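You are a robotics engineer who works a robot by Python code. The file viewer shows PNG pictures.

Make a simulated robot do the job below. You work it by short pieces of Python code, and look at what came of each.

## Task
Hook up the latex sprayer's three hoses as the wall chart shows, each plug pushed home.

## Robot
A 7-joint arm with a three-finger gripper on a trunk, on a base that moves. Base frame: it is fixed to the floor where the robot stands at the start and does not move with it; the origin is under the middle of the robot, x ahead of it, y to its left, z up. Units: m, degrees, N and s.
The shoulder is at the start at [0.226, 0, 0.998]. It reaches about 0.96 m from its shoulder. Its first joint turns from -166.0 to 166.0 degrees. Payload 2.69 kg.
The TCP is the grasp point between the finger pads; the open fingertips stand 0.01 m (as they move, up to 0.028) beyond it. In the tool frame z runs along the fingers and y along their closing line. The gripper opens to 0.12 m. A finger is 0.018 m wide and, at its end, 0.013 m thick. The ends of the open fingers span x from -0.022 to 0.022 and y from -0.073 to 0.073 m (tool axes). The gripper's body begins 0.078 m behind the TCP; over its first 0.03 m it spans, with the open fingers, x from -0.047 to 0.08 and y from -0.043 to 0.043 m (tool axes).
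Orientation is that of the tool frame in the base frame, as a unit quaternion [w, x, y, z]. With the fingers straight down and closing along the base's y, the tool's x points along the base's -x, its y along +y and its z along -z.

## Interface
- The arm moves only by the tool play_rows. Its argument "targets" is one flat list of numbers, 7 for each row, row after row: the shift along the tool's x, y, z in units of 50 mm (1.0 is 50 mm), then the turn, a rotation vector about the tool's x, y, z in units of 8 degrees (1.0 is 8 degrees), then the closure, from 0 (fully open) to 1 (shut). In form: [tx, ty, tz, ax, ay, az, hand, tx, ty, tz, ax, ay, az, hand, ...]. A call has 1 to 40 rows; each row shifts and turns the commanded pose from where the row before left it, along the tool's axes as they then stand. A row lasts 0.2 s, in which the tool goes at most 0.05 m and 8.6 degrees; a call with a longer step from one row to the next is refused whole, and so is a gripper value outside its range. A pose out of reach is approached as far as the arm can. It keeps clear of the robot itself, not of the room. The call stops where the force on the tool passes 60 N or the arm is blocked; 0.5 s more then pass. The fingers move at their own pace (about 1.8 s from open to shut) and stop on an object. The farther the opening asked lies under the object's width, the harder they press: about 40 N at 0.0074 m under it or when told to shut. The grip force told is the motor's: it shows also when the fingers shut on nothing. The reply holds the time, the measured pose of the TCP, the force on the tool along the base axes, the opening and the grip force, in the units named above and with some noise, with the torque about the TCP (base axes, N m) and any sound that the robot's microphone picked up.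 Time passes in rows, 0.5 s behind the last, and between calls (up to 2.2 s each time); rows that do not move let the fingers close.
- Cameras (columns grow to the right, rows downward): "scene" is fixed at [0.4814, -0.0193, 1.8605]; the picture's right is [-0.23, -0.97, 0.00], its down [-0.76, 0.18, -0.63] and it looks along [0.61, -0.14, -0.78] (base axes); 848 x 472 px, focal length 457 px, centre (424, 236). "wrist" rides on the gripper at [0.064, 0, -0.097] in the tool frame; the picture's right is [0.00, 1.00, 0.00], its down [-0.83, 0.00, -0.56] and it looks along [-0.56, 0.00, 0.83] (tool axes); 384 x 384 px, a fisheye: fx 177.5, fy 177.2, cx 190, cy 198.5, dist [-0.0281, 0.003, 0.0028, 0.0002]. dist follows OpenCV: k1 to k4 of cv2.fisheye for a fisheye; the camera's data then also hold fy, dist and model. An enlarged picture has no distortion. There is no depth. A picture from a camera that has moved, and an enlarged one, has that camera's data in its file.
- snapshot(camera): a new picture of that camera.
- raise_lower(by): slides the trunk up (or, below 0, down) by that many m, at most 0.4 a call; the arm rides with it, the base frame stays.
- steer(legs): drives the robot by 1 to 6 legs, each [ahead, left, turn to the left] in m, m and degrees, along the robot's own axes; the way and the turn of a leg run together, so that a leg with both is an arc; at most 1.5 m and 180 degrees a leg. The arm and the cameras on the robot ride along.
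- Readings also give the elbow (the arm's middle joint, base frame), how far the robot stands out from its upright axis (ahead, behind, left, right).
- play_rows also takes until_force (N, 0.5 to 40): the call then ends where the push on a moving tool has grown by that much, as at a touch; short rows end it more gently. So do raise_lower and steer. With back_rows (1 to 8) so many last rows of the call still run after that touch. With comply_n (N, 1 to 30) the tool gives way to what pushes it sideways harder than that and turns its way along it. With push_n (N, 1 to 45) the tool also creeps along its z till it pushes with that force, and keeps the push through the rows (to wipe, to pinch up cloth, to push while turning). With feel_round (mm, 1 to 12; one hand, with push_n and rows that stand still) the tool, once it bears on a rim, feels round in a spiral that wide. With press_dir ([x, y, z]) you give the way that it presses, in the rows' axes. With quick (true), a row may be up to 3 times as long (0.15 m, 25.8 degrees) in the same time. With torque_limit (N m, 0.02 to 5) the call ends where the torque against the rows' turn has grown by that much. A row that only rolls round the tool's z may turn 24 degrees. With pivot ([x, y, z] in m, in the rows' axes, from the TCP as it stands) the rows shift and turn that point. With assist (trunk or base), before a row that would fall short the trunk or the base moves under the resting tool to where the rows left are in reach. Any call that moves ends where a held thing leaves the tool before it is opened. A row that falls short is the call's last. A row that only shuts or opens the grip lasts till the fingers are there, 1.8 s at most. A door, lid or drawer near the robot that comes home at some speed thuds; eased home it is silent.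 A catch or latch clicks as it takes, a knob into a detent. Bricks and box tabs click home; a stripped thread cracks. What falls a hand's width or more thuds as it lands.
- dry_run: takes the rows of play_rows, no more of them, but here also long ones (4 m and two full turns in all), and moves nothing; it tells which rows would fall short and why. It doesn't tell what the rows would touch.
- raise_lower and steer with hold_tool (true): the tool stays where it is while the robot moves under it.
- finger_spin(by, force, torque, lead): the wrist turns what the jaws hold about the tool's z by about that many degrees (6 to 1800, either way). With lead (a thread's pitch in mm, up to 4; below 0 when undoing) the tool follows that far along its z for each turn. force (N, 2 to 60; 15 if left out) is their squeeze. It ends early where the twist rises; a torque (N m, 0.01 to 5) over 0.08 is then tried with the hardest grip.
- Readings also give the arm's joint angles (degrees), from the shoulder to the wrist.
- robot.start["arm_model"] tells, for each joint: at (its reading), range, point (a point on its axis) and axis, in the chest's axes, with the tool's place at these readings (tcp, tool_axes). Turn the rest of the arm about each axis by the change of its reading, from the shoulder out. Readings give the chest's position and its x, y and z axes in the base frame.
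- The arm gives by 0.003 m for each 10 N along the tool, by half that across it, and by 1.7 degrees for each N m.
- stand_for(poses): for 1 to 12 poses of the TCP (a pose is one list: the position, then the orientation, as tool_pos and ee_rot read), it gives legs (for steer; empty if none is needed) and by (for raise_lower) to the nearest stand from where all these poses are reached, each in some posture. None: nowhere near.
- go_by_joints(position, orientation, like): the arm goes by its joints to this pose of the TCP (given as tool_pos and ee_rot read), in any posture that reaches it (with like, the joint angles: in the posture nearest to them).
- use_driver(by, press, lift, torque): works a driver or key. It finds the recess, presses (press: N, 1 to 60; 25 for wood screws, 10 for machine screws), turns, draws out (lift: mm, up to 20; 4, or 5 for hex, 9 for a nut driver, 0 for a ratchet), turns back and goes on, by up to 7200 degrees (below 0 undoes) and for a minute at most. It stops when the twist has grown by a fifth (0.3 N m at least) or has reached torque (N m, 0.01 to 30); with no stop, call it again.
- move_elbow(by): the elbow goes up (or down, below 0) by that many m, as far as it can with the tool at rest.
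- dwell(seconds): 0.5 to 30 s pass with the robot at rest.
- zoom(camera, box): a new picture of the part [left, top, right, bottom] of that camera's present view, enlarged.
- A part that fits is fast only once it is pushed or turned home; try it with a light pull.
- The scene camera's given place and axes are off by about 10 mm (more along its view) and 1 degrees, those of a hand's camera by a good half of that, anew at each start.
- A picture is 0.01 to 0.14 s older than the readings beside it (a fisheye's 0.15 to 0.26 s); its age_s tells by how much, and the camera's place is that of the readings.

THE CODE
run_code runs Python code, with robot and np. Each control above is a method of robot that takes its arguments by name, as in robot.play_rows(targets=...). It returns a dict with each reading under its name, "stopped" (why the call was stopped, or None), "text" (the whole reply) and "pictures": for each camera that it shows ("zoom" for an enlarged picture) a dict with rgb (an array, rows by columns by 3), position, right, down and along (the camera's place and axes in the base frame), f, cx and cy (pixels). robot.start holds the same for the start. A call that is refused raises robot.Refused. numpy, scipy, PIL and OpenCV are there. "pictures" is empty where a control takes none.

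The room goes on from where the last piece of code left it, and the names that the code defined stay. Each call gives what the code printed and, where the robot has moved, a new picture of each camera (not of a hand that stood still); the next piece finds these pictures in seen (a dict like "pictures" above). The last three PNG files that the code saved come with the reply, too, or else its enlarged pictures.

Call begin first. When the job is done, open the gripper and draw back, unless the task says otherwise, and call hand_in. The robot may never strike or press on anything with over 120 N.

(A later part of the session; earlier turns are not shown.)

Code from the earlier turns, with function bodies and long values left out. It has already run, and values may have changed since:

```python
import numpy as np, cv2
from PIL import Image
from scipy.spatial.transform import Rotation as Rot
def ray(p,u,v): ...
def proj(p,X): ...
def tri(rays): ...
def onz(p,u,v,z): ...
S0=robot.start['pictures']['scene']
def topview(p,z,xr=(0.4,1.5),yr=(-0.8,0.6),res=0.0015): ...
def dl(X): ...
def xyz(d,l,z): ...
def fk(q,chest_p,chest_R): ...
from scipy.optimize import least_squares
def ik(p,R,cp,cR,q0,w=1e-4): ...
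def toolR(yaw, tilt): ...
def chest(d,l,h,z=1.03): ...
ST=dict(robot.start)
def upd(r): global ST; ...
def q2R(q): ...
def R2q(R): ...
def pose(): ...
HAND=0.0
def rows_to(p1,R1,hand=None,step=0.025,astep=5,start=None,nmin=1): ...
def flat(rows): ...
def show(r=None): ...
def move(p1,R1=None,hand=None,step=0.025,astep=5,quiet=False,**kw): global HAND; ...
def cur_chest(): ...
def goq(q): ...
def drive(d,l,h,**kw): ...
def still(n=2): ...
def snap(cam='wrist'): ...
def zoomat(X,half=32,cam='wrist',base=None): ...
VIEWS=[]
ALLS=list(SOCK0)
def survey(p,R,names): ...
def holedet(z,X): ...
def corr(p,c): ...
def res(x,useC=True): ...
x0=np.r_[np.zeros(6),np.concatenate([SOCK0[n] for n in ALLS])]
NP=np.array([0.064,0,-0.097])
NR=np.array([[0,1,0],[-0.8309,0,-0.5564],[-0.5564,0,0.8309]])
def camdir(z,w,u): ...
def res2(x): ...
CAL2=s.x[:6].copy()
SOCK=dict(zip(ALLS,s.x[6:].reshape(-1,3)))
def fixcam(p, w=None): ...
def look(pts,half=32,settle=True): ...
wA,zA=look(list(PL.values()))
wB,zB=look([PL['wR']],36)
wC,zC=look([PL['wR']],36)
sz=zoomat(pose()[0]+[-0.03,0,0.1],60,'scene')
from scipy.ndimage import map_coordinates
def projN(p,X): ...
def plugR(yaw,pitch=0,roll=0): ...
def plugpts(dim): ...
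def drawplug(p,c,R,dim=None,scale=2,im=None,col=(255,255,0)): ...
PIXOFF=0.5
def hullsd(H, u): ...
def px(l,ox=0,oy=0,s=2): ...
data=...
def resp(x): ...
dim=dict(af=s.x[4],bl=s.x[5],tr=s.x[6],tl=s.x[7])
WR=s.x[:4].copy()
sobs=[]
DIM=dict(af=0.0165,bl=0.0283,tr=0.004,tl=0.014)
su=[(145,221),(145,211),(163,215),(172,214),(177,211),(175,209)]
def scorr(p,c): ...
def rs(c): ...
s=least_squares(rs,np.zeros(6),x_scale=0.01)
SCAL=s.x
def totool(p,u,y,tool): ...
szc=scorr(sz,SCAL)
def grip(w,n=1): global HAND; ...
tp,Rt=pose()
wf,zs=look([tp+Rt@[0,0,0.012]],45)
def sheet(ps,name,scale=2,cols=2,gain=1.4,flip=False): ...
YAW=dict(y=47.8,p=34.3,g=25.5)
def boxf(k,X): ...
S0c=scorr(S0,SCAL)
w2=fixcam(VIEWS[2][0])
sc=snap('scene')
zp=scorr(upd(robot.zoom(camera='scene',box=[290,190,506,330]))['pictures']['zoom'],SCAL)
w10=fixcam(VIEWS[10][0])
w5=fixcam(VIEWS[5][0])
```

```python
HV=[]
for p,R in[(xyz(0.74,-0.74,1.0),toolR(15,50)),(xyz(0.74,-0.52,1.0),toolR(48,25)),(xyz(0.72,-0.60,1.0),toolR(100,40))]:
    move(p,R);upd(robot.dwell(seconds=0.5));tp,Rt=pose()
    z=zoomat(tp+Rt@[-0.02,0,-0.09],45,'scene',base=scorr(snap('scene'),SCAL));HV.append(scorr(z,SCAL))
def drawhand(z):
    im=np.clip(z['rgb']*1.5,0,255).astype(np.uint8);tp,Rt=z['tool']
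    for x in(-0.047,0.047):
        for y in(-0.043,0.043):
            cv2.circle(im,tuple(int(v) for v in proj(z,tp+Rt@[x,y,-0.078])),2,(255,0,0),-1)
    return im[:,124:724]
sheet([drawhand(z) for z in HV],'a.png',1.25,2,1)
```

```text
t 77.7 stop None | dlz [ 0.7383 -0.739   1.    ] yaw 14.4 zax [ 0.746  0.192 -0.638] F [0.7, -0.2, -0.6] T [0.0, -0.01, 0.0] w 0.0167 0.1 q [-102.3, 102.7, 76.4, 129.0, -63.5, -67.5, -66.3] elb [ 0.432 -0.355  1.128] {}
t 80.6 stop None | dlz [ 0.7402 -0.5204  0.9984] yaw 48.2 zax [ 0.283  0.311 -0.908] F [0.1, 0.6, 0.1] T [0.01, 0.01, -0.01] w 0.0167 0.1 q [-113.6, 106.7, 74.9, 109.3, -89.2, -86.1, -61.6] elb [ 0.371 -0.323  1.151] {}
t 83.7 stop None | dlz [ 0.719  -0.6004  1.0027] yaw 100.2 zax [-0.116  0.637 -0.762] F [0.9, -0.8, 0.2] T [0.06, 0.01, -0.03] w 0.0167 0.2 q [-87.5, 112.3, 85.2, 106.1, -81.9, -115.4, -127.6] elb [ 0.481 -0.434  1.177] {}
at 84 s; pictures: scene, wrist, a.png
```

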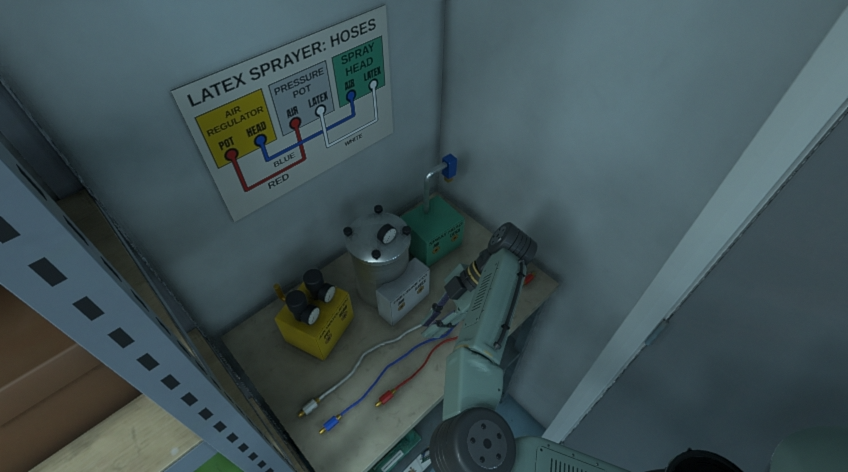

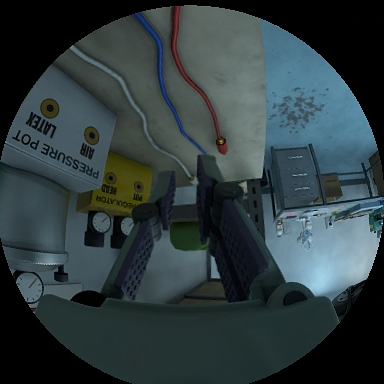

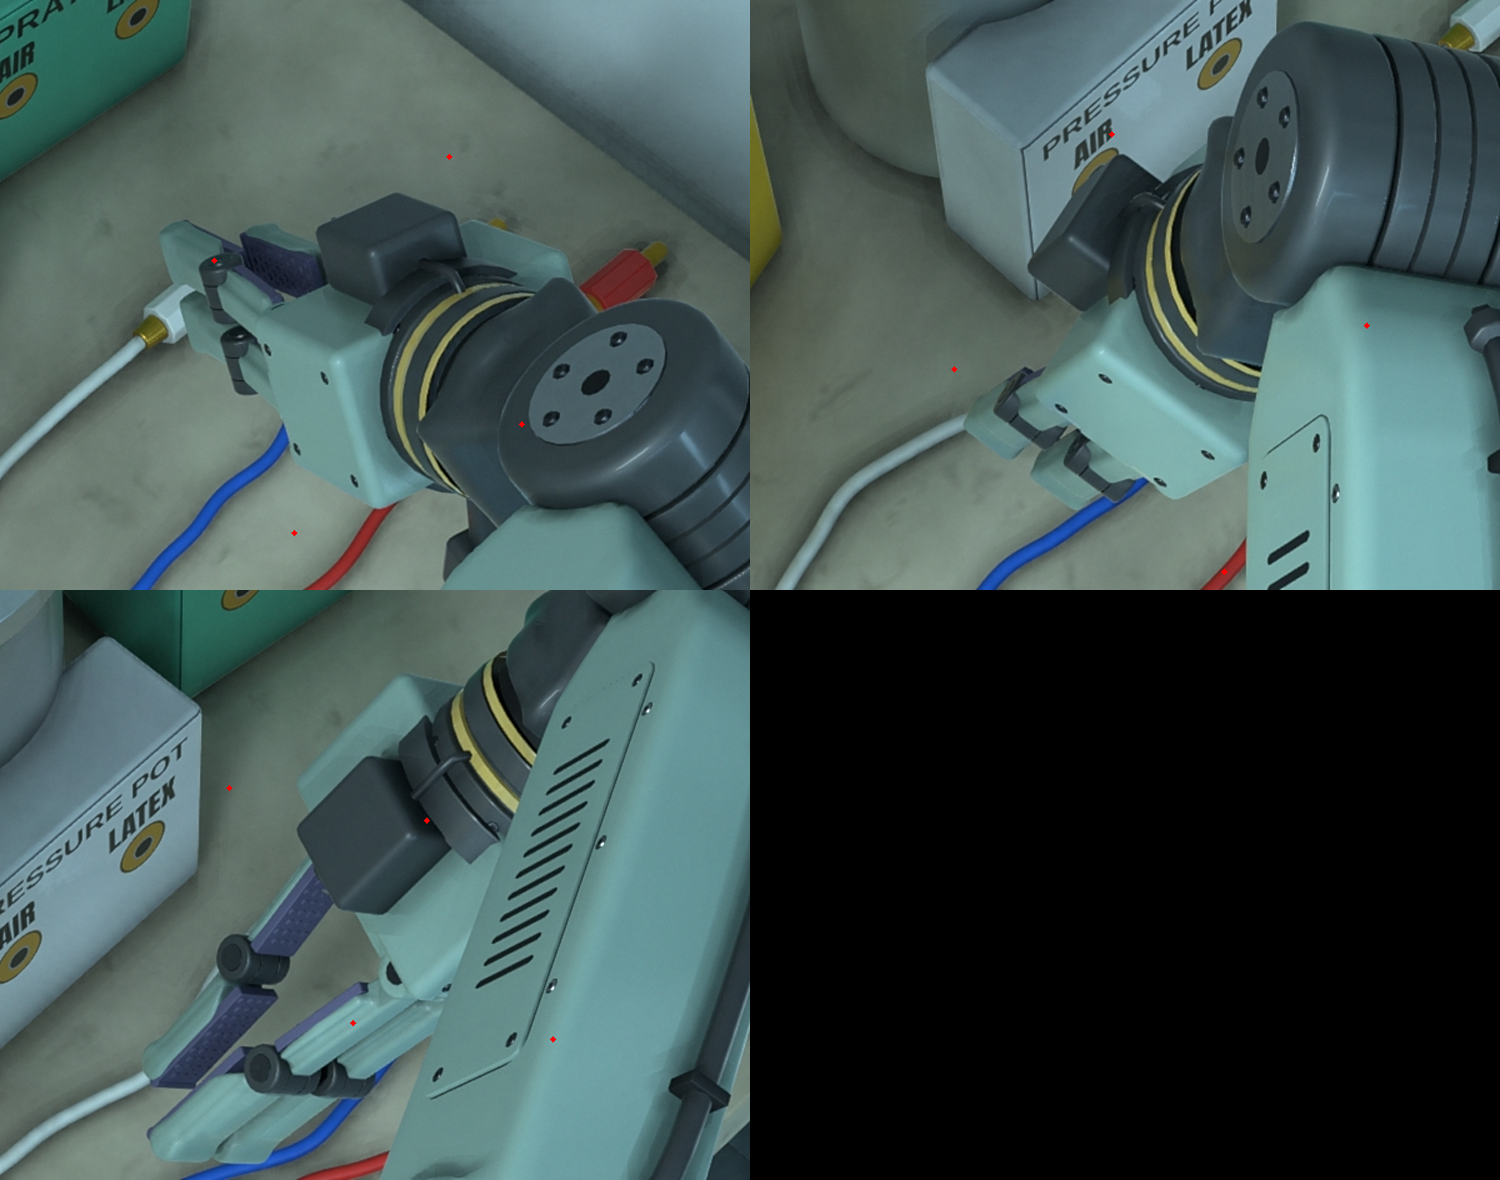

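```python
def tray(z,u):
    o,d=ray(z,*u);tp,R=z['tool'];return R.T@(o-tp),R.T@d
def hv(i,u):
    off=[(0,0),(750,0),(0,590)][i];return tray(HV[i],(np.array(u)-off)/1.25+[124,0])
for n,l in dict(front_p=[(0,(318,228)),(1,(1030,265)),(2,(340,908))],rear_m=[(0,(455,215)),(1,(1122,155)),(2,(372,757))],rear_p=[(0,(375,252)),(1,(1070,235)),(2,(420,840))],
   knuckle=[(0,(215,262)),(1,(1008,388)),(2,(265,1067))]).items():
    print(n,tri([hv(*a) for a in l]))
# lid: circle fit from scene zoom and wrist views
lid_s=np.array([(371,245),(385,305),(440,350),(520,366),(600,352),(670,305),(699,240),(600,119),(470,122),(400,172)])/1.5
lid_w=[(w5,(295/2,575/2)),(w5,(216/2,555/2)),(w5,(372/2,557/2)),(w5,(255/2,571/2)),(w5,(335/2,571/2))]
def rl(x):
    out=[np.linalg.norm(onz(zp,*u,x[3])[:2]-x[:2])-x[2] for u in lid_s]
    out+=[np.linalg.norm(onz(w,*u,x[3]-0.012)[:2]-x[:2])-x[2] for w,u in lid_w]
    return out
s=least_squares(rl,[1.13,-0.07,0.08,1.06]);print(s.x,s.fun,boxf('p',np.r_[s.x[:2],s.x[3]]))
```

```text
front_p (array([-0.0478,  0.0128, -0.0928]), [0.0011358990664009272, 0.001483194131262413, 0.0010186474284081884])
rear_m (array([-0.0476, -0.0154, -0.1267]), [0.0009294093518991836, 0.0008833031911878791, 0.0008099927251732362])
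rear_p (array([-0.0472,  0.0136, -0.1268]), [0.0012445593739258767, 0.001571981425155964, 0.002208110820149956])
knuckle (array([-0.0256,  0.0212, -0.0284]), [0.0020548907154831425, 0.002081921860961401, 0.00048784766654839327])
[ 1.1275 -0.0728  0.0715  1.0652] [-0.0009  0.0012  0.001  -0.0002 -0.0004 -0.      0.0001 -0.0002  0.001
 -0.0007  0.0013 -0.0005 -0.0006  0.0001 -0.0013] [ 0.0986 -0.0006  0.1482]
at 84 s; pictures: none, as the robot has not moved
```

```python
move(xyz(0.74,-0.70,1.0),toolR(30,10))
move(xyz(0.79,-0.85,0.96),toolR(-60,6))
move(xyz(0.80,-0.87,0.905),toolR(-60,6))
print(robot.dwell(seconds=0.5)['mean force'])
r=move(xyz(0.80,-0.87,0.885),toolR(-60,6),step=0.001,until_force=2.5)
r=upd(robot.dwell(seconds=0.5));print(r['mean force'],r['tool_pos'])
ZT=r['tool_pos'][2];FT=r['mean force']
move(xyz(0.80,-0.87,0.93),toolR(-60,6))
```

```text
t 87.8 stop None | dlz [ 0.7413 -0.7004  0.9999] yaw 30.0 zax [ 0.154  0.08  -0.985] F [-0.6, -0.7, 0.1] T [-0.03, 0.03, -0.03] w 0.0167 0.0 q [-86.9, 100.8, 71.1, 97.3, -95.2, -101.4, -57.0] elb [ 0.497 -0.422  1.118] {}
t 91.9 stop None | dlz [ 0.7903 -0.8506  0.9568] yaw -60.1 zax [ 0.047 -0.09  -0.995] F [0.1, -0.6, -0.1] T [0.04, -0.01, -0.02] w 0.0167 0.1 q [-61.3, 96.8, 74.9, 70.1, -95.0, -101.7, 34.5] elb [ 0.566 -0.562  1.09 ] {}
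t 93.0 stop None | dlz [ 0.7997 -0.869   0.906 ] yaw -60.0 zax [ 0.049 -0.091 -0.995] F [-0.2, -0.5, -1.1] T [-0.04, 0.01, -0.01] w 0.0167 0.1 q [-59.2, 93.0, 78.0, 68.9, -92.1, -97.4, 34.6] elb [ 0.571 -0.576  1.064] {}
[-0.03, -0.14, 0.28]
t 97.6 stop stopped in row 18: the force on the tool changed by as much as was asked; the commanded pose now lies on the row's line, as far along as the tool got | dlz [ 0.7996 -0.8697  0.891 ] yaw -59.8 zax [ 0.059 -0.089 -0.994] F [0.1, -0.4, 0.5] T [0.03, -0.01, 0.0] w 0.0167 0.1 q [-59.8, 91.4, 78.3, 70.1, -90.7, -96.1, 34.4] elb [ 0.569 -0.575  1.056] {}
[-0.36, -0.01, -0.07] [1.1303, -0.3428, 0.8931]
t 98.9 stop None | dlz [ 0.8    -0.8699  0.9298] yaw -59.9 zax [ 0.051 -0.092 -0.994] F [0.0, -1.1, 0.1] T [0.02, -0.01, -0.03] w 0.0167 0.1 q [-58.4, 94.2, 75.9, 67.5, -92.1, -99.8, 34.9] elb [ 0.568 -0.581  1.078] {}
at 99 s; pictures: scene, wrist
```

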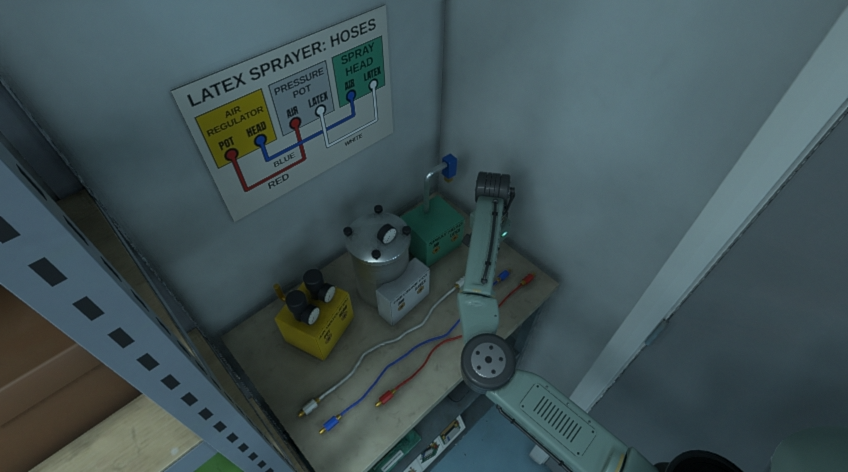

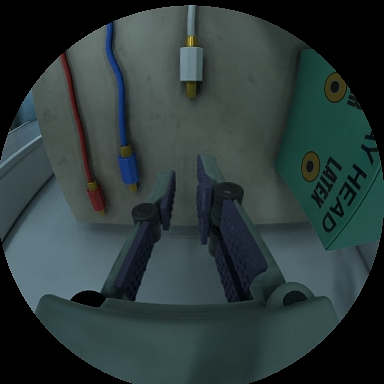

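```python
move(xyz(0.80,-0.87,0.896),toolR(-60,6))
def step_world(dv,hold=3,**kw):
    R=pose()[1];row=list(R.T@np.array(dv)/0.05)+[0,0,0,HAND]
    return upd(robot.play_rows(targets=flat([row]+[[0]*6+[HAND]]*hold),**kw))
for i in range(9):
    r=step_world([0,0,-0.001]);print(r['tool_pos'],r['mean force'],r['chest position'][2])
    if r['mean force'][2]>5: break
move(xyz(0.80,-0.87,0.93),toolR(-60,6))
```

```text
t 99.8 stop None | dlz [ 0.7995 -0.8698  0.895 ] yaw -60.0 zax [ 0.05  -0.089 -0.995] F [0.1, 0.3, 0.8] T [0.02, -0.01, 0.01] w 0.0167 0.1 q [-59.2, 91.8, 78.0, 69.3, -90.9, -97.0, 34.5] elb [ 0.569 -0.578  1.056] {}
[1.131, -0.344, 0.8942] [0.19, -0.44, -0.05] 1.0379
[1.1311, -0.3445, 0.8942] [-0.15, -0.04, 0.2] 1.0379
[1.1319, -0.3445, 0.8925] [0.35, -0.25, 0.03] 1.0379
[1.132, -0.3445, 0.8918] [-0.08, -0.21, -0.06] 1.0379
[1.1302, -0.3444, 0.8909] [-0.39, -0.27, -0.13] 1.0379
[1.1306, -0.3433, 0.8905] [0.06, -1.09, 1.81] 1.0379
[1.1306, -0.3433, 0.8904] [0.29, -0.4, 2.59] 1.0379
[1.131, -0.3432, 0.8902] [-1.11, 0.12, 5.85] 1.038
t 107.9 stop None | dlz [ 0.8015 -0.8716  0.9252] yaw -60.4 zax [ 0.056 -0.098 -0.994] F [0.5, 0.7, -0.2] T [-0.01, 0.01, 0.01] w 0.0167 0.1 q [-58.4, 93.6, 75.4, 67.7, -91.6, -99.6, 35.3] elb [ 0.569 -0.581  1.071] {}
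at 108 s; pictures: scene, wrist
```

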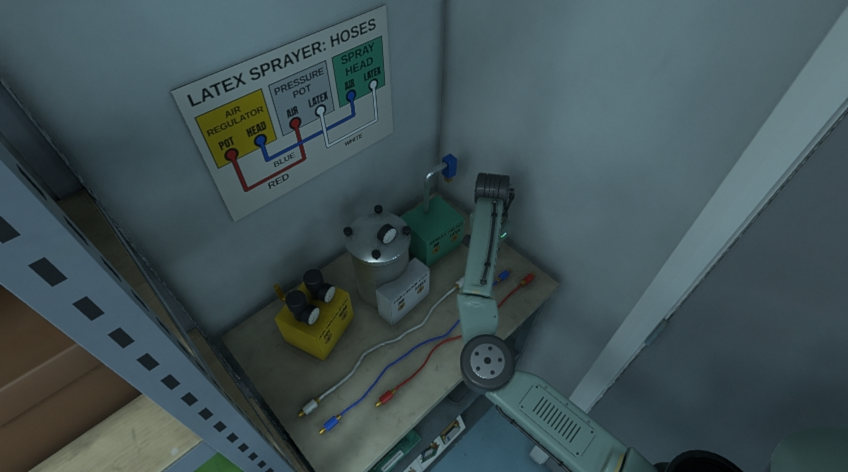

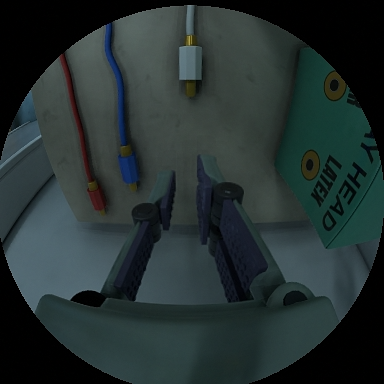

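```python
ZP=0.8692;ZG=0.8925;TILT=6
DIM=dict(af=0.0167,bl=0.0287,tr=0.004,tl=0.0142)
from scipy.spatial import ConvexHull
def hullsamples(H,step=5):
    h=ConvexHull(H);V=H[h.vertices];out=[]
    per=np.r_[0,np.cumsum(np.linalg.norm(np.roll(V,-1,0)-V,axis=1))]
    for s_ in np.arange(0,per[-1],step):
        i=np.searchsorted(per,s_,'right')-1;a,b=V[i],V[(i+1)%len(V)];t=(b-a)/np.linalg.norm(b-a)
        out.append((a+t*(s_-per[i]),np.array([t[1],-t[0]])))
    return out
def classmap(p,col):
    g=cv2.GaussianBlur(p['rgb'].astype(np.float32),(0,0),0.7)+4;r,gg,b=g[...,0],g[...,1],g[...,2];sm=r+gg+b
    if col=='r': return np.clip((r-gg)/sm,0,0.3)/0.3
    if col=='b': return np.clip((b-gg)/sm,0.06,0.2)/0.14
    if col=='w': return np.log(b)*1.5
    if col=='brass': return np.clip((np.minimum(r,gg*1.15)-b)/sm,0,0.2)/0.2
def fitplug(p,col,f,x0,sig,rng=(16,8,4,3)):
    F,B,T=plugpts(DIM);S=np.vstack([F,B]);x=np.array(x0,float);x0=x.copy();sig=np.array(sig,float)
    cm=classmap(p,col);cb=classmap(p,'brass')
    for k in rng:
        c,R=f(x);HS=projN(p,c+S@R.T);HT=projN(p,c+T@R.T);pts=[[],[]]
        for j,(H,m) in enumerate(((HS,cm),(HT,cb))):
            for u,n in hullsamples(H,4 if j==0 else 2.5):
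                if j==1 and hullsd(HS,u)[0]<3: continue
                ts=np.arange(-k,k+.01,0.5);Q=u+ts[:,None]*n
                if Q.min()<2 or Q.max()>min(m.shape)-3 and m.shape[0]==m.shape[1]: continue
                a=map_coordinates(m,(Q-n)[:,::-1].T,order=1)-map_coordinates(m,(Q+n)[:,::-1].T,order=1)
                i=np.argmax(a)
                if a[i]>0.18 and 0<i<len(ts)-1: pts[j].append(Q[i])
        def rr(x):
            c,R=f(x);o=[]
            if pts[0]: o+=list(hullsd(projN(p,c+S@R.T),np.array(pts[0])))
            if pts[1]: o+=list(hullsd(projN(p,c+T@R.T),np.array(pts[1])))
            return np.r_[o,(x-x0)/sig]
        s=least_squares(rr,x,x_scale=sig,loss='soft_l1' if k>6 else 'cauchy',f_scale=1.0);x=s.x
    e=np.abs(s.fun[:-len(x)])
    return x,(len(pts[0]),len(pts[1]),float(np.median(e)))
def ontable(x): return np.array([x[0],x[1],x[3]]),plugR(x[2],0,x[4])
def fit_table(p,col,c,yaw):
    x,q=fitplug(p,col,ontable,[c[0],c[1],yaw,ZP,0],[.01,.01,10,.0001,4]);print('plug',x,dl(ontable(x)[0]),q);return x
def settle(p,R,n=3,tol=0.0006):
    for i in range(n):
        if np.linalg.norm(pose()[0]-p)<tol and np.degrees(Rot.from_matrix(pose()[1].T@R).magnitude())<0.4: break
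        move(p,R,quiet=True)
    show()
BACK=0.0265
def grasp_pose(x,z=None):
    fwd=plugR(x[2])[:,0];p=np.array([x[0],x[1],0])-fwd*BACK;p[2]=ZG if z is None else z
    return p,toolR(x[2],TILT)
grip(0.036)
x=np.r_[WR[:2],WR[3],ZP,0]
p,R=grasp_pose(x,0.935);move(p,R);settle(p,R)
wf,zs=look([ontable(x)[0]-plugR(x[2])[:,0]*0.008],32)
x=fit_table(zs[0],'w',x[:2],x[2])
sheet([cv2.resize(np.clip(wf['rgb']*1.4,0,255),None,fx=2,fy=2),drawplug(zs[0],*ontable(x))],'a.png',1,2,1)
```

```text
t 109.9 stop None | dlz [ 0.8014 -0.7707  0.9361] yaw -60.4 zax [ 0.054 -0.087 -0.995] F [0.0, 0.0, -0.6] T [-0.01, 0.01, -0.01] w 0.0358 0.1 q [-71.0, 94.2, 74.7, 75.1, -94.0, -101.2, 40.0] elb [ 0.553 -0.504  1.074] {}
t 111.5 stop None | dlz [ 0.8032 -0.7719  0.9355] yaw -60.3 zax [ 0.045 -0.093 -0.995] F [-0.4, 0.1, -0.1] T [-0.03, 0.02, 0.0] w 0.0358 0.1 q [-70.3, 94.1, 74.7, 73.8, -93.9, -101.5, 40.6] elb [ 0.55  -0.508  1.073] {}
plug [  1.0956  -0.282  -60.2267   0.8692  -0.0267] [ 0.8009 -0.7991  0.8692] (115, 45, 0.5822853293099826)
at 112 s; pictures: scene, wrist, a.png
```

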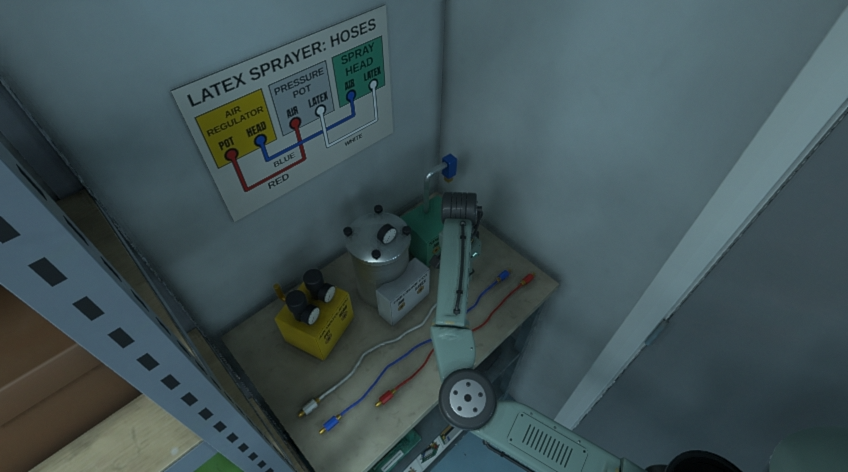

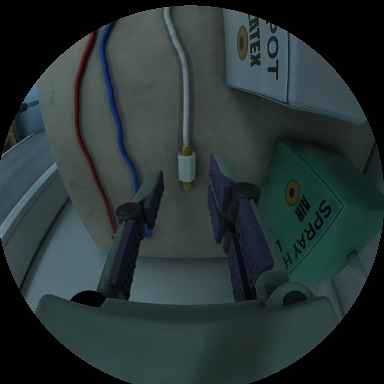

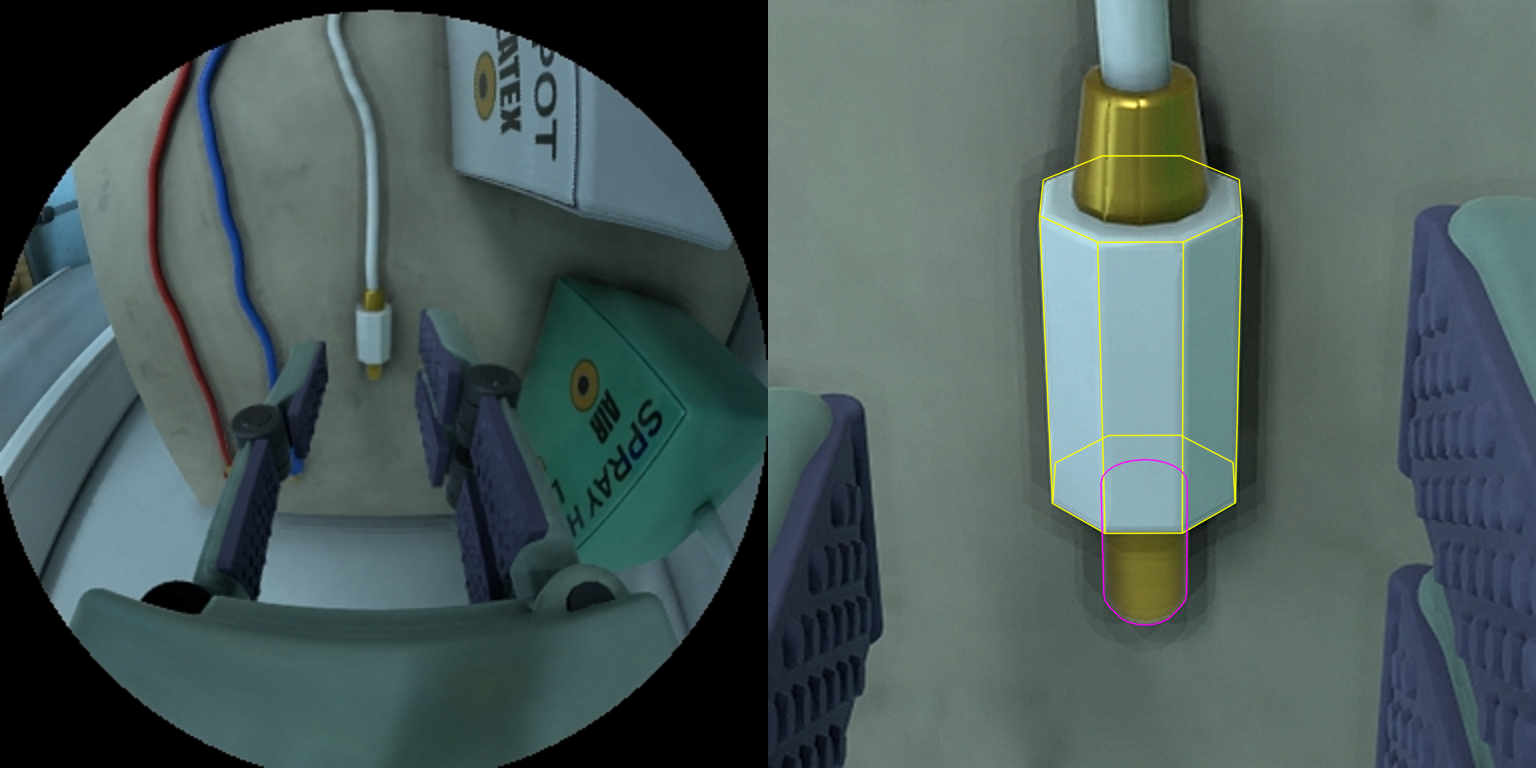

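```python
BACK=0.0252
p,R=grasp_pose(x)
move(p+[0,0,0.012],R,step=0.01);settle(p+[0,0,0.012],R)
move(p,R,step=0.003,until_force=6);settle(p,R,2)
wf,zs=look([ontable(x)[0]-plugR(x[2])[:,0]*0.012],45)
x=fit_table(zs[0],'w',x[:2],x[2])
tp,Rt=pose();print('in tool',Rt.T@(ontable(x)[0]-tp),ST.get('mean force'))
def drawpads(p,im,w,scale=2):
    tp,Rt=p['tool']
    for xx,sy in((0.022,1),(0.004,1),(-0.004,1),(-0.022,1),(0.009,-1),(-0.009,-1)):
        u=(proj(p,tp+Rt@[xx,sy*w/2,0.028])+0.5)*scale;cv2.circle(im,(int(u[0]),int(u[1])),3,(255,0,0),-1)
    return im
sheet([cv2.resize(np.clip(wf['rgb']*1.4,0,255),None,fx=2,fy=2),drawpads(zs[0],drawplug(zs[0],*ontable(x)),0.0358)],'a.png',1,2,1)
```

```text
t 113.2 stop None | dlz [ 0.8025 -0.7741  0.9043] yaw -59.9 zax [ 0.058 -0.084 -0.995] F [-0.6, -0.6, -0.1] T [0.02, 0.01, 0.0] w 0.0358 0.0 q [-71.2, 91.2, 75.9, 76.7, -91.3, -99.2, 39.1] elb [ 0.554 -0.503  1.056] {}
t 114.4 stop None | dlz [ 0.7997 -0.7749  0.9036] yaw -60.4 zax [ 0.047 -0.09  -0.995] F [-0.6, 0.4, 0.2] T [-0.02, 0.01, -0.02] w 0.0358 0.1 q [-71.2, 91.0, 75.8, 76.8, -91.7, -99.7, 39.4] elb [ 0.552 -0.503  1.053] {}
t 115.6 stop None | dlz [ 0.8013 -0.7723  0.8929] yaw -60.5 zax [ 0.056 -0.09  -0.994] F [1.1, -0.4, 0.4] T [0.02, 0.02, 0.03] w 0.0358 0.2 q [-71.9, 91.7, 77.5, 77.1, -92.7, -97.8, 39.6] elb [ 0.547 -0.497  1.051] {}
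t 116.5 stop None | dlz [ 0.8011 -0.7743  0.8913] yaw -60.4 zax [ 0.046 -0.092 -0.995] F [0.2, 0.4, 1.8] T [0.02, 0.02, -0.01] w 0.0358 0.1 q [-71.4, 91.6, 77.6, 76.5, -92.7, -98.1, 39.7] elb [ 0.551 -0.502  1.048] {}
plug [  1.0963  -0.2822 -60.085    0.8702   0.5023] [ 0.8014 -0.7995  0.8702] (100, 29, 0.4861195874146347)
in tool [-0.0228  0.0009  0.0237] [-0.12, 0.18, 0.29]
at 117 s; pictures: scene, wrist, a.png
```

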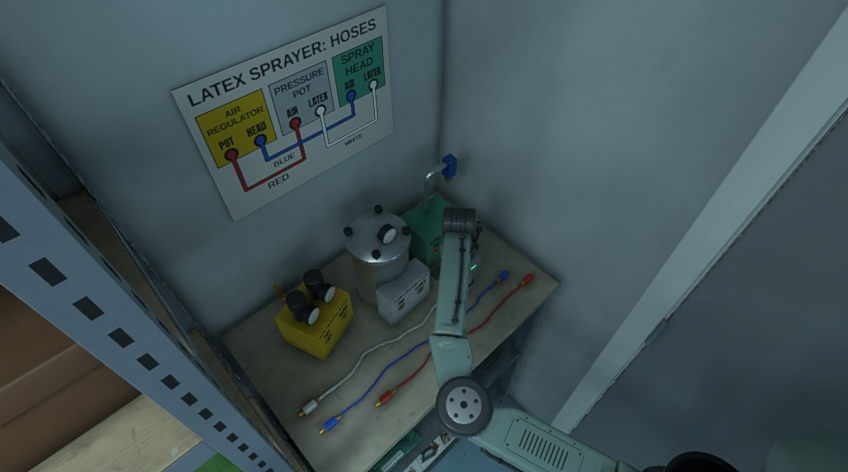

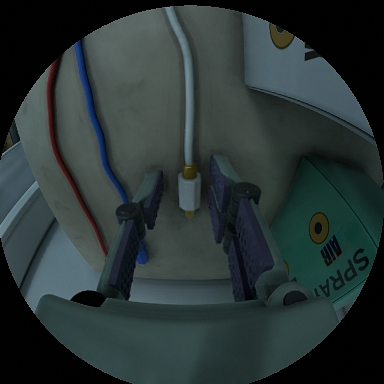

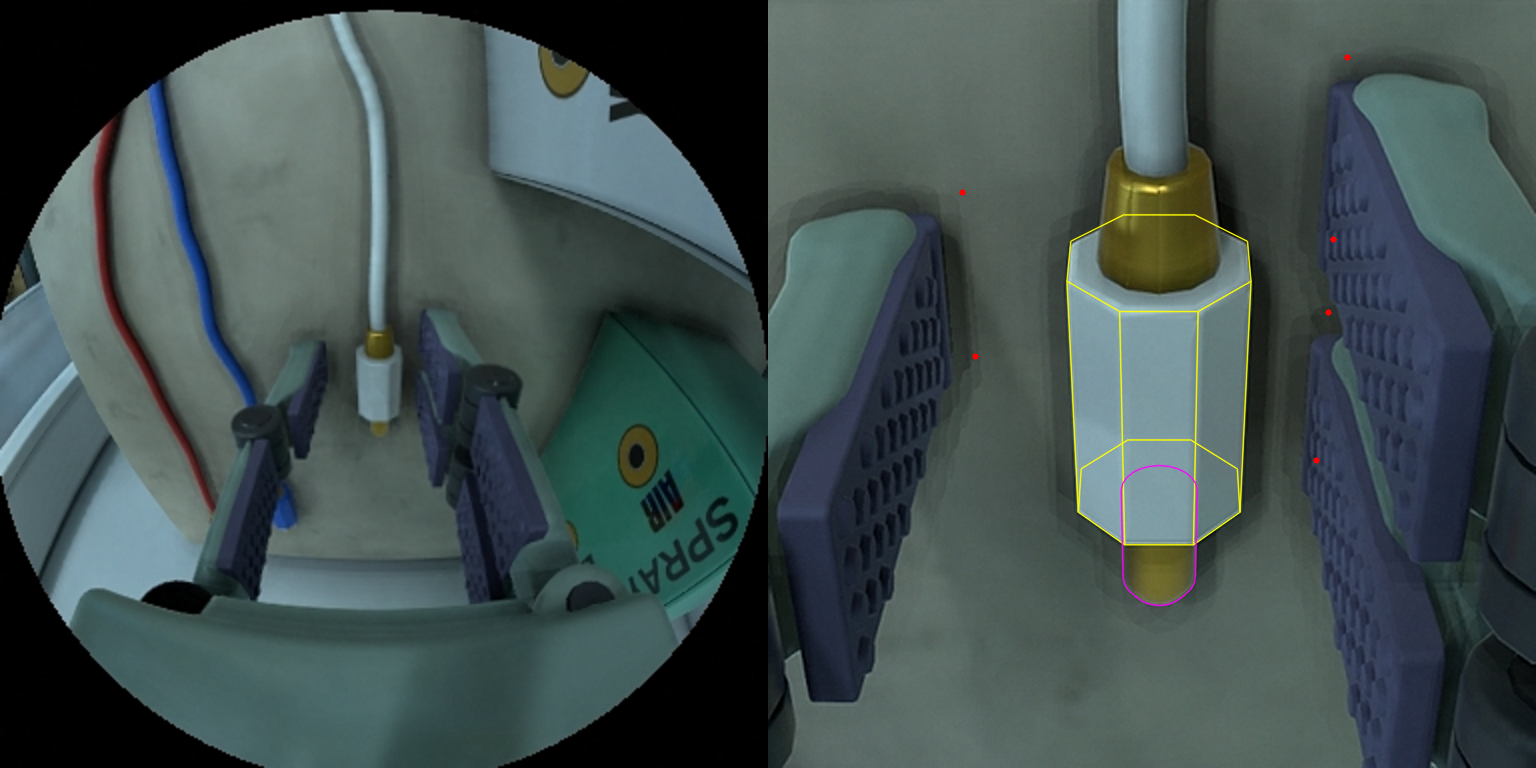

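```python
zpad=zs[0];tp,Rt=zpad['tool'];Rc=Rt@Rot.from_rotvec(CAL2[3:6]).as_matrix()@NR.T
PADS=[((0.022,0.0179),(1332,82)),((0.004,0.0179),(1322,271)),((-0.004,0.0179),(1313,338)),((-0.022,0.0179),(1304,494)),((0.009,-0.0179),(937,214)),((-0.009,-0.0179),(951,387))]
PADD=[(xy,Rc.T@ray(zpad,*px(u,768))[1]) for xy,u in PADS]
def res3(x):
    r=res2(x[:-1]);dR=Rot.from_rotvec(x[3:6]).as_matrix();o=[]
    for xy,dc in PADD: o+=list(1.5*np.cross(np.r_[xy,x[-1]]-(NP+x[:3]),dR@NR.T@dc))
    return np.r_[r,o]
s=least_squares(res3,np.r_[x0,0.026]);e=np.linalg.norm(s.fun[:108].reshape(-1,3),axis=1)
print('rms mm',np.sqrt((e**2).mean())*1e3,s.x[:3],np.degrees(s.x[3:6]),s.x[-1],s.fun[-18:]*1e3/1.5)
for n,P in zip(ALLS,s.x[6:-1].reshape(-1,3)): print(n,P,dl(P))
CAL3=s.x[:6].copy();SOCK3=dict(zip(ALLS,s.x[6:-1].reshape(-1,3)));ZTIP=s.x[-1]
```

```text
rms mm 0.8523766320261031 [ 0.0001  0.0009 -0.002 ] [-0.7365  0.4316 -0.2974] 0.022610631405224978 [ 0.3042 -0.112   0.121  -0.0247 -0.3866  0.0419  0.3161  0.2975  0.1354
  0.1003 -0.1948  0.0983 -0.0149  0.3751  0.0511  0.0857 -0.1025  0.0357]
yP [0.9832 0.0725 0.9174] [ 0.8839 -0.4366  0.9174]
yH [1.0302 0.0305 0.9188] [ 0.9031 -0.4966  0.9188]
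pA [ 1.0265 -0.1003  0.9175] [ 0.8336 -0.6074  0.9175]
pL [ 1.0629 -0.153   0.9162] [ 0.8381 -0.6713  0.9162]
gA [ 1.1708 -0.2183  0.9164] [ 0.898  -0.7823  0.9164]
gL [ 1.1984 -0.2765  0.917 ] [ 0.8922 -0.8464  0.917 ]
at 117 s; pictures: none, as the robot has not moved
```

```python
CAL2=CAL3.copy();SOCK=SOCK3
DIM=dict(af=0.0162,bl=0.028,tr=0.0039,tl=0.014);ZP=0.8725
def fit_table(p,col,c,yaw):
    x,q=fitplug(p,col,ontable,[c[0],c[1],yaw,ZP,0],[.01,.01,10,.0002,4]);print('plug',x,dl(ontable(x)[0]),q);return x
def drawpads(p,im,w,scale=2):
    tp,Rt=p['tool']
    for xx,sy in((0.022,1),(0.004,1),(-0.004,1),(-0.022,1),(0.009,-1),(-0.009,-1)):
        u=(proj(p,tp+Rt@[xx,sy*w/2,ZTIP])+0.5)*scale;cv2.circle(im,(int(u[0]),int(u[1])),3,(255,0,0),-1)
    return im
def big(w): return cv2.resize(np.clip(w['rgb']*1.4,0,255),None,fx=2,fy=2,interpolation=cv2.INTER_CUBIC)
def check_table(x,col,half=45):
    wf,zs=look([ontable(x)[0]-plugR(x[2])[:,0]*0.012],half)
    x=fit_table(zs[0],col,x[:2],x[2]);tp,Rt=pose();print('in tool',Rt.T@(ontable(x)[0]-tp),ST.get('mean force'))
    sheet([big(wf),drawpads(zs[0],drawplug(zs[0],*ontable(x)),ST['gripper_width'])],'a.png',1,2,1);return x
x=check_table(x,'w')
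BACK=0.025;ZG=0.8925
p,R=grasp_pose(x);settle(p,R,4)
x=check_table(x,'w')
```

```text
plug [  1.0963  -0.2788 -60.2746   0.8733  -0.5677] [ 0.8031 -0.7966  0.8733] (101, 25, 0.541024110531751)
in tool [-0.0202  0.0025  0.0203] [0.05, 0.22, 0.76]
t 120.4 stop None | dlz [ 0.8025 -0.7722  0.8921] yaw -60.4 zax [ 0.052 -0.093 -0.994] F [-0.1, 0.2, -0.7] T [0.02, 0.0, 0.0] w 0.0358 0.0 q [-71.7, 91.4, 77.2, 76.5, -92.4, -98.2, 40.1] elb [ 0.551 -0.499  1.047] {}
plug [  1.0965  -0.28   -60.6086   0.8726  -1.1998] [ 0.8027 -0.7978  0.8726] (97, 20, 0.5990385501309845)
in tool [-0.0235  0.0005  0.0223] [0.03, 0.09, 0.09]
at 121 s; pictures: scene, wrist, a.png
```

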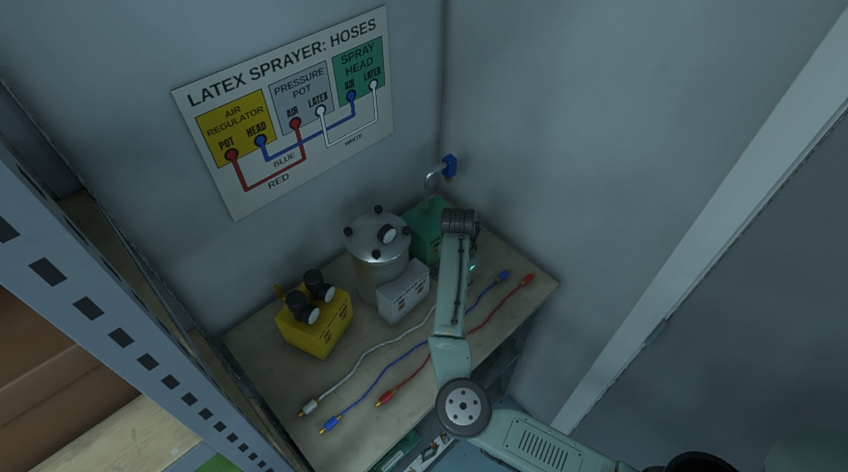

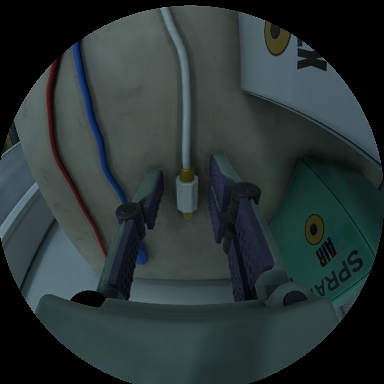

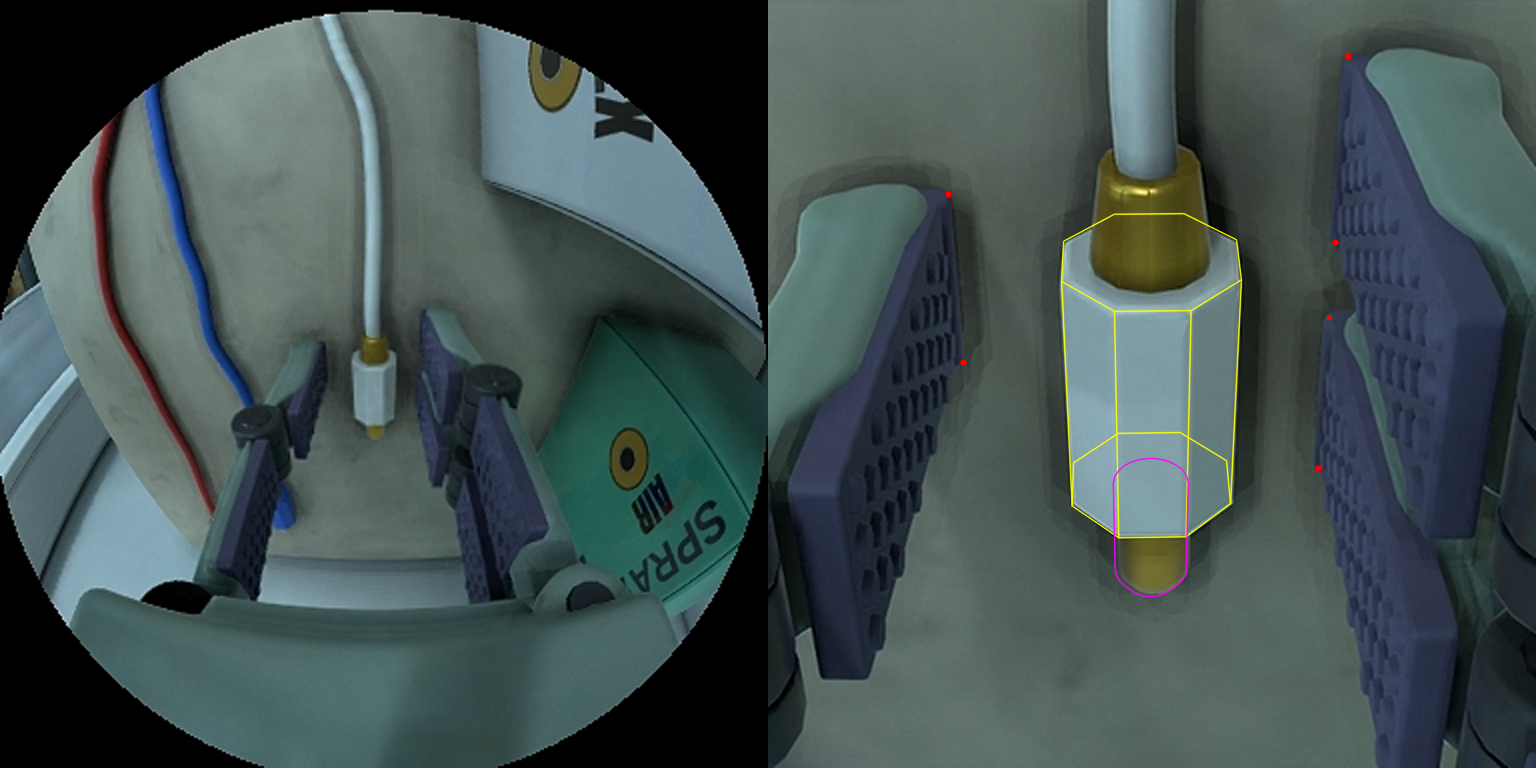

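```python
TILT=3;BACK=0.0243;ZG=0.8906
p,R=grasp_pose(x);move(p+[0,0,0.002],R,step=0.003);settle(p,R,4)
x=check_table(x,'w')
grip(0.0,1);still(2);show()
def inhand_f(tool):
    tp,Rt=tool;B=Rt@toolR(0,TILT).T   # level frame riding with the tool: x forward, y left, z up
    return lambda v:(tp+B@v[:3],B@plugR(v[3],v[4],v[5]))
def check_hand(col,v0=None,name='b.png',extra=[]):
    v0=np.array([BACK,0,ZP-ZG,0,0,0]) if v0 is None else v0
    upd(robot.dwell(seconds=0.5));f=inhand_f(pose())
    c,Rp=f(v0);wf,zs=look([c-Rp[:,0]*0.006],36,False)
    v,q=fitplug(zs[0],col,f,v0,[.003,.002,.0004,4,1.5,3],rng=(10,6,4,3));print('in hand',v,q,ST['gripper_width'],ST['mean force'] if 'mean force' in ST else '')
    sheet([big(wf),drawplug(zs[0],*f(v))],name,1,2,1);return v
v=check_hand('w')
tp,Rt=pose();move(tp+[0,0,0.03],Rt,step=0.008)
v=check_hand('w',v,'c.png')
```

```text
t 121.5 stop None | dlz [ 0.8033 -0.7734  0.8919] yaw -61.0 zax [ 0.024 -0.049 -0.998] F [0.1, -0.2, -0.7] T [-0.01, 0.0, 0.0] w 0.0358 0.2 q [-70.1, 92.4, 78.3, 75.3, -91.7, -99.6, 40.3] elb [ 0.554 -0.512  1.054] {}
t 123.4 stop None | dlz [ 0.804  -0.7731  0.8903] yaw -60.4 zax [ 0.027 -0.041 -0.999] F [0.8, 0.2, 0.3] T [-0.03, 0.02, 0.01] w 0.0358 0.2 q [-70.2, 92.2, 78.4, 75.7, -91.1, -99.5, 39.6] elb [ 0.553 -0.508  1.051] {}
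plug [  1.0972  -0.2799 -60.5142   0.8726  -0.7451] [ 0.8034 -0.798   0.8726] (100, 30, 0.5830626442160707)
in tool [-0.024  -0.0002  0.019 ] [-0.16, -0.27, 0.3]
t 125.4 stop None | dlz [ 0.804  -0.7731  0.8904] yaw -60.4 zax [ 0.026 -0.043 -0.999] F [-0.1, -0.3, -0.1] T [0.0, 0.01, 0.02] w 0.0171 38.8 q [-70.2, 92.2, 78.4, 75.7, -91.1, -99.5, 39.6] elb [ 0.553 -0.508  1.051] {}
in hand [ 0.0251 -0.0005 -0.0182 -0.8675 -1.3502 -0.2544] (124, 29, 0.4545272722081677) 0.0171 [-0.12, 0.03, 0.14]
t 127.2 stop None | dlz [ 0.8032 -0.7728  0.92  ] yaw -60.4 zax [ 0.027 -0.041 -0.999] F [0.1, 0.4, -0.2] T [0.06, 0.03, -0.05] w 0.0171 39.4 q [-69.7, 96.2, 77.6, 74.0, -94.4, -101.2, 39.9] elb [ 0.55  -0.516  1.069] {}
in hand [ 0.0253 -0.0005 -0.0184 -0.7785 -1.4892 -0.5566] (118, 27, 0.48822819915608306) 0.0171 [0.46, 0.21, -0.72]
at 128 s; pictures: scene, wrist, a.png, b.png, c.png
```

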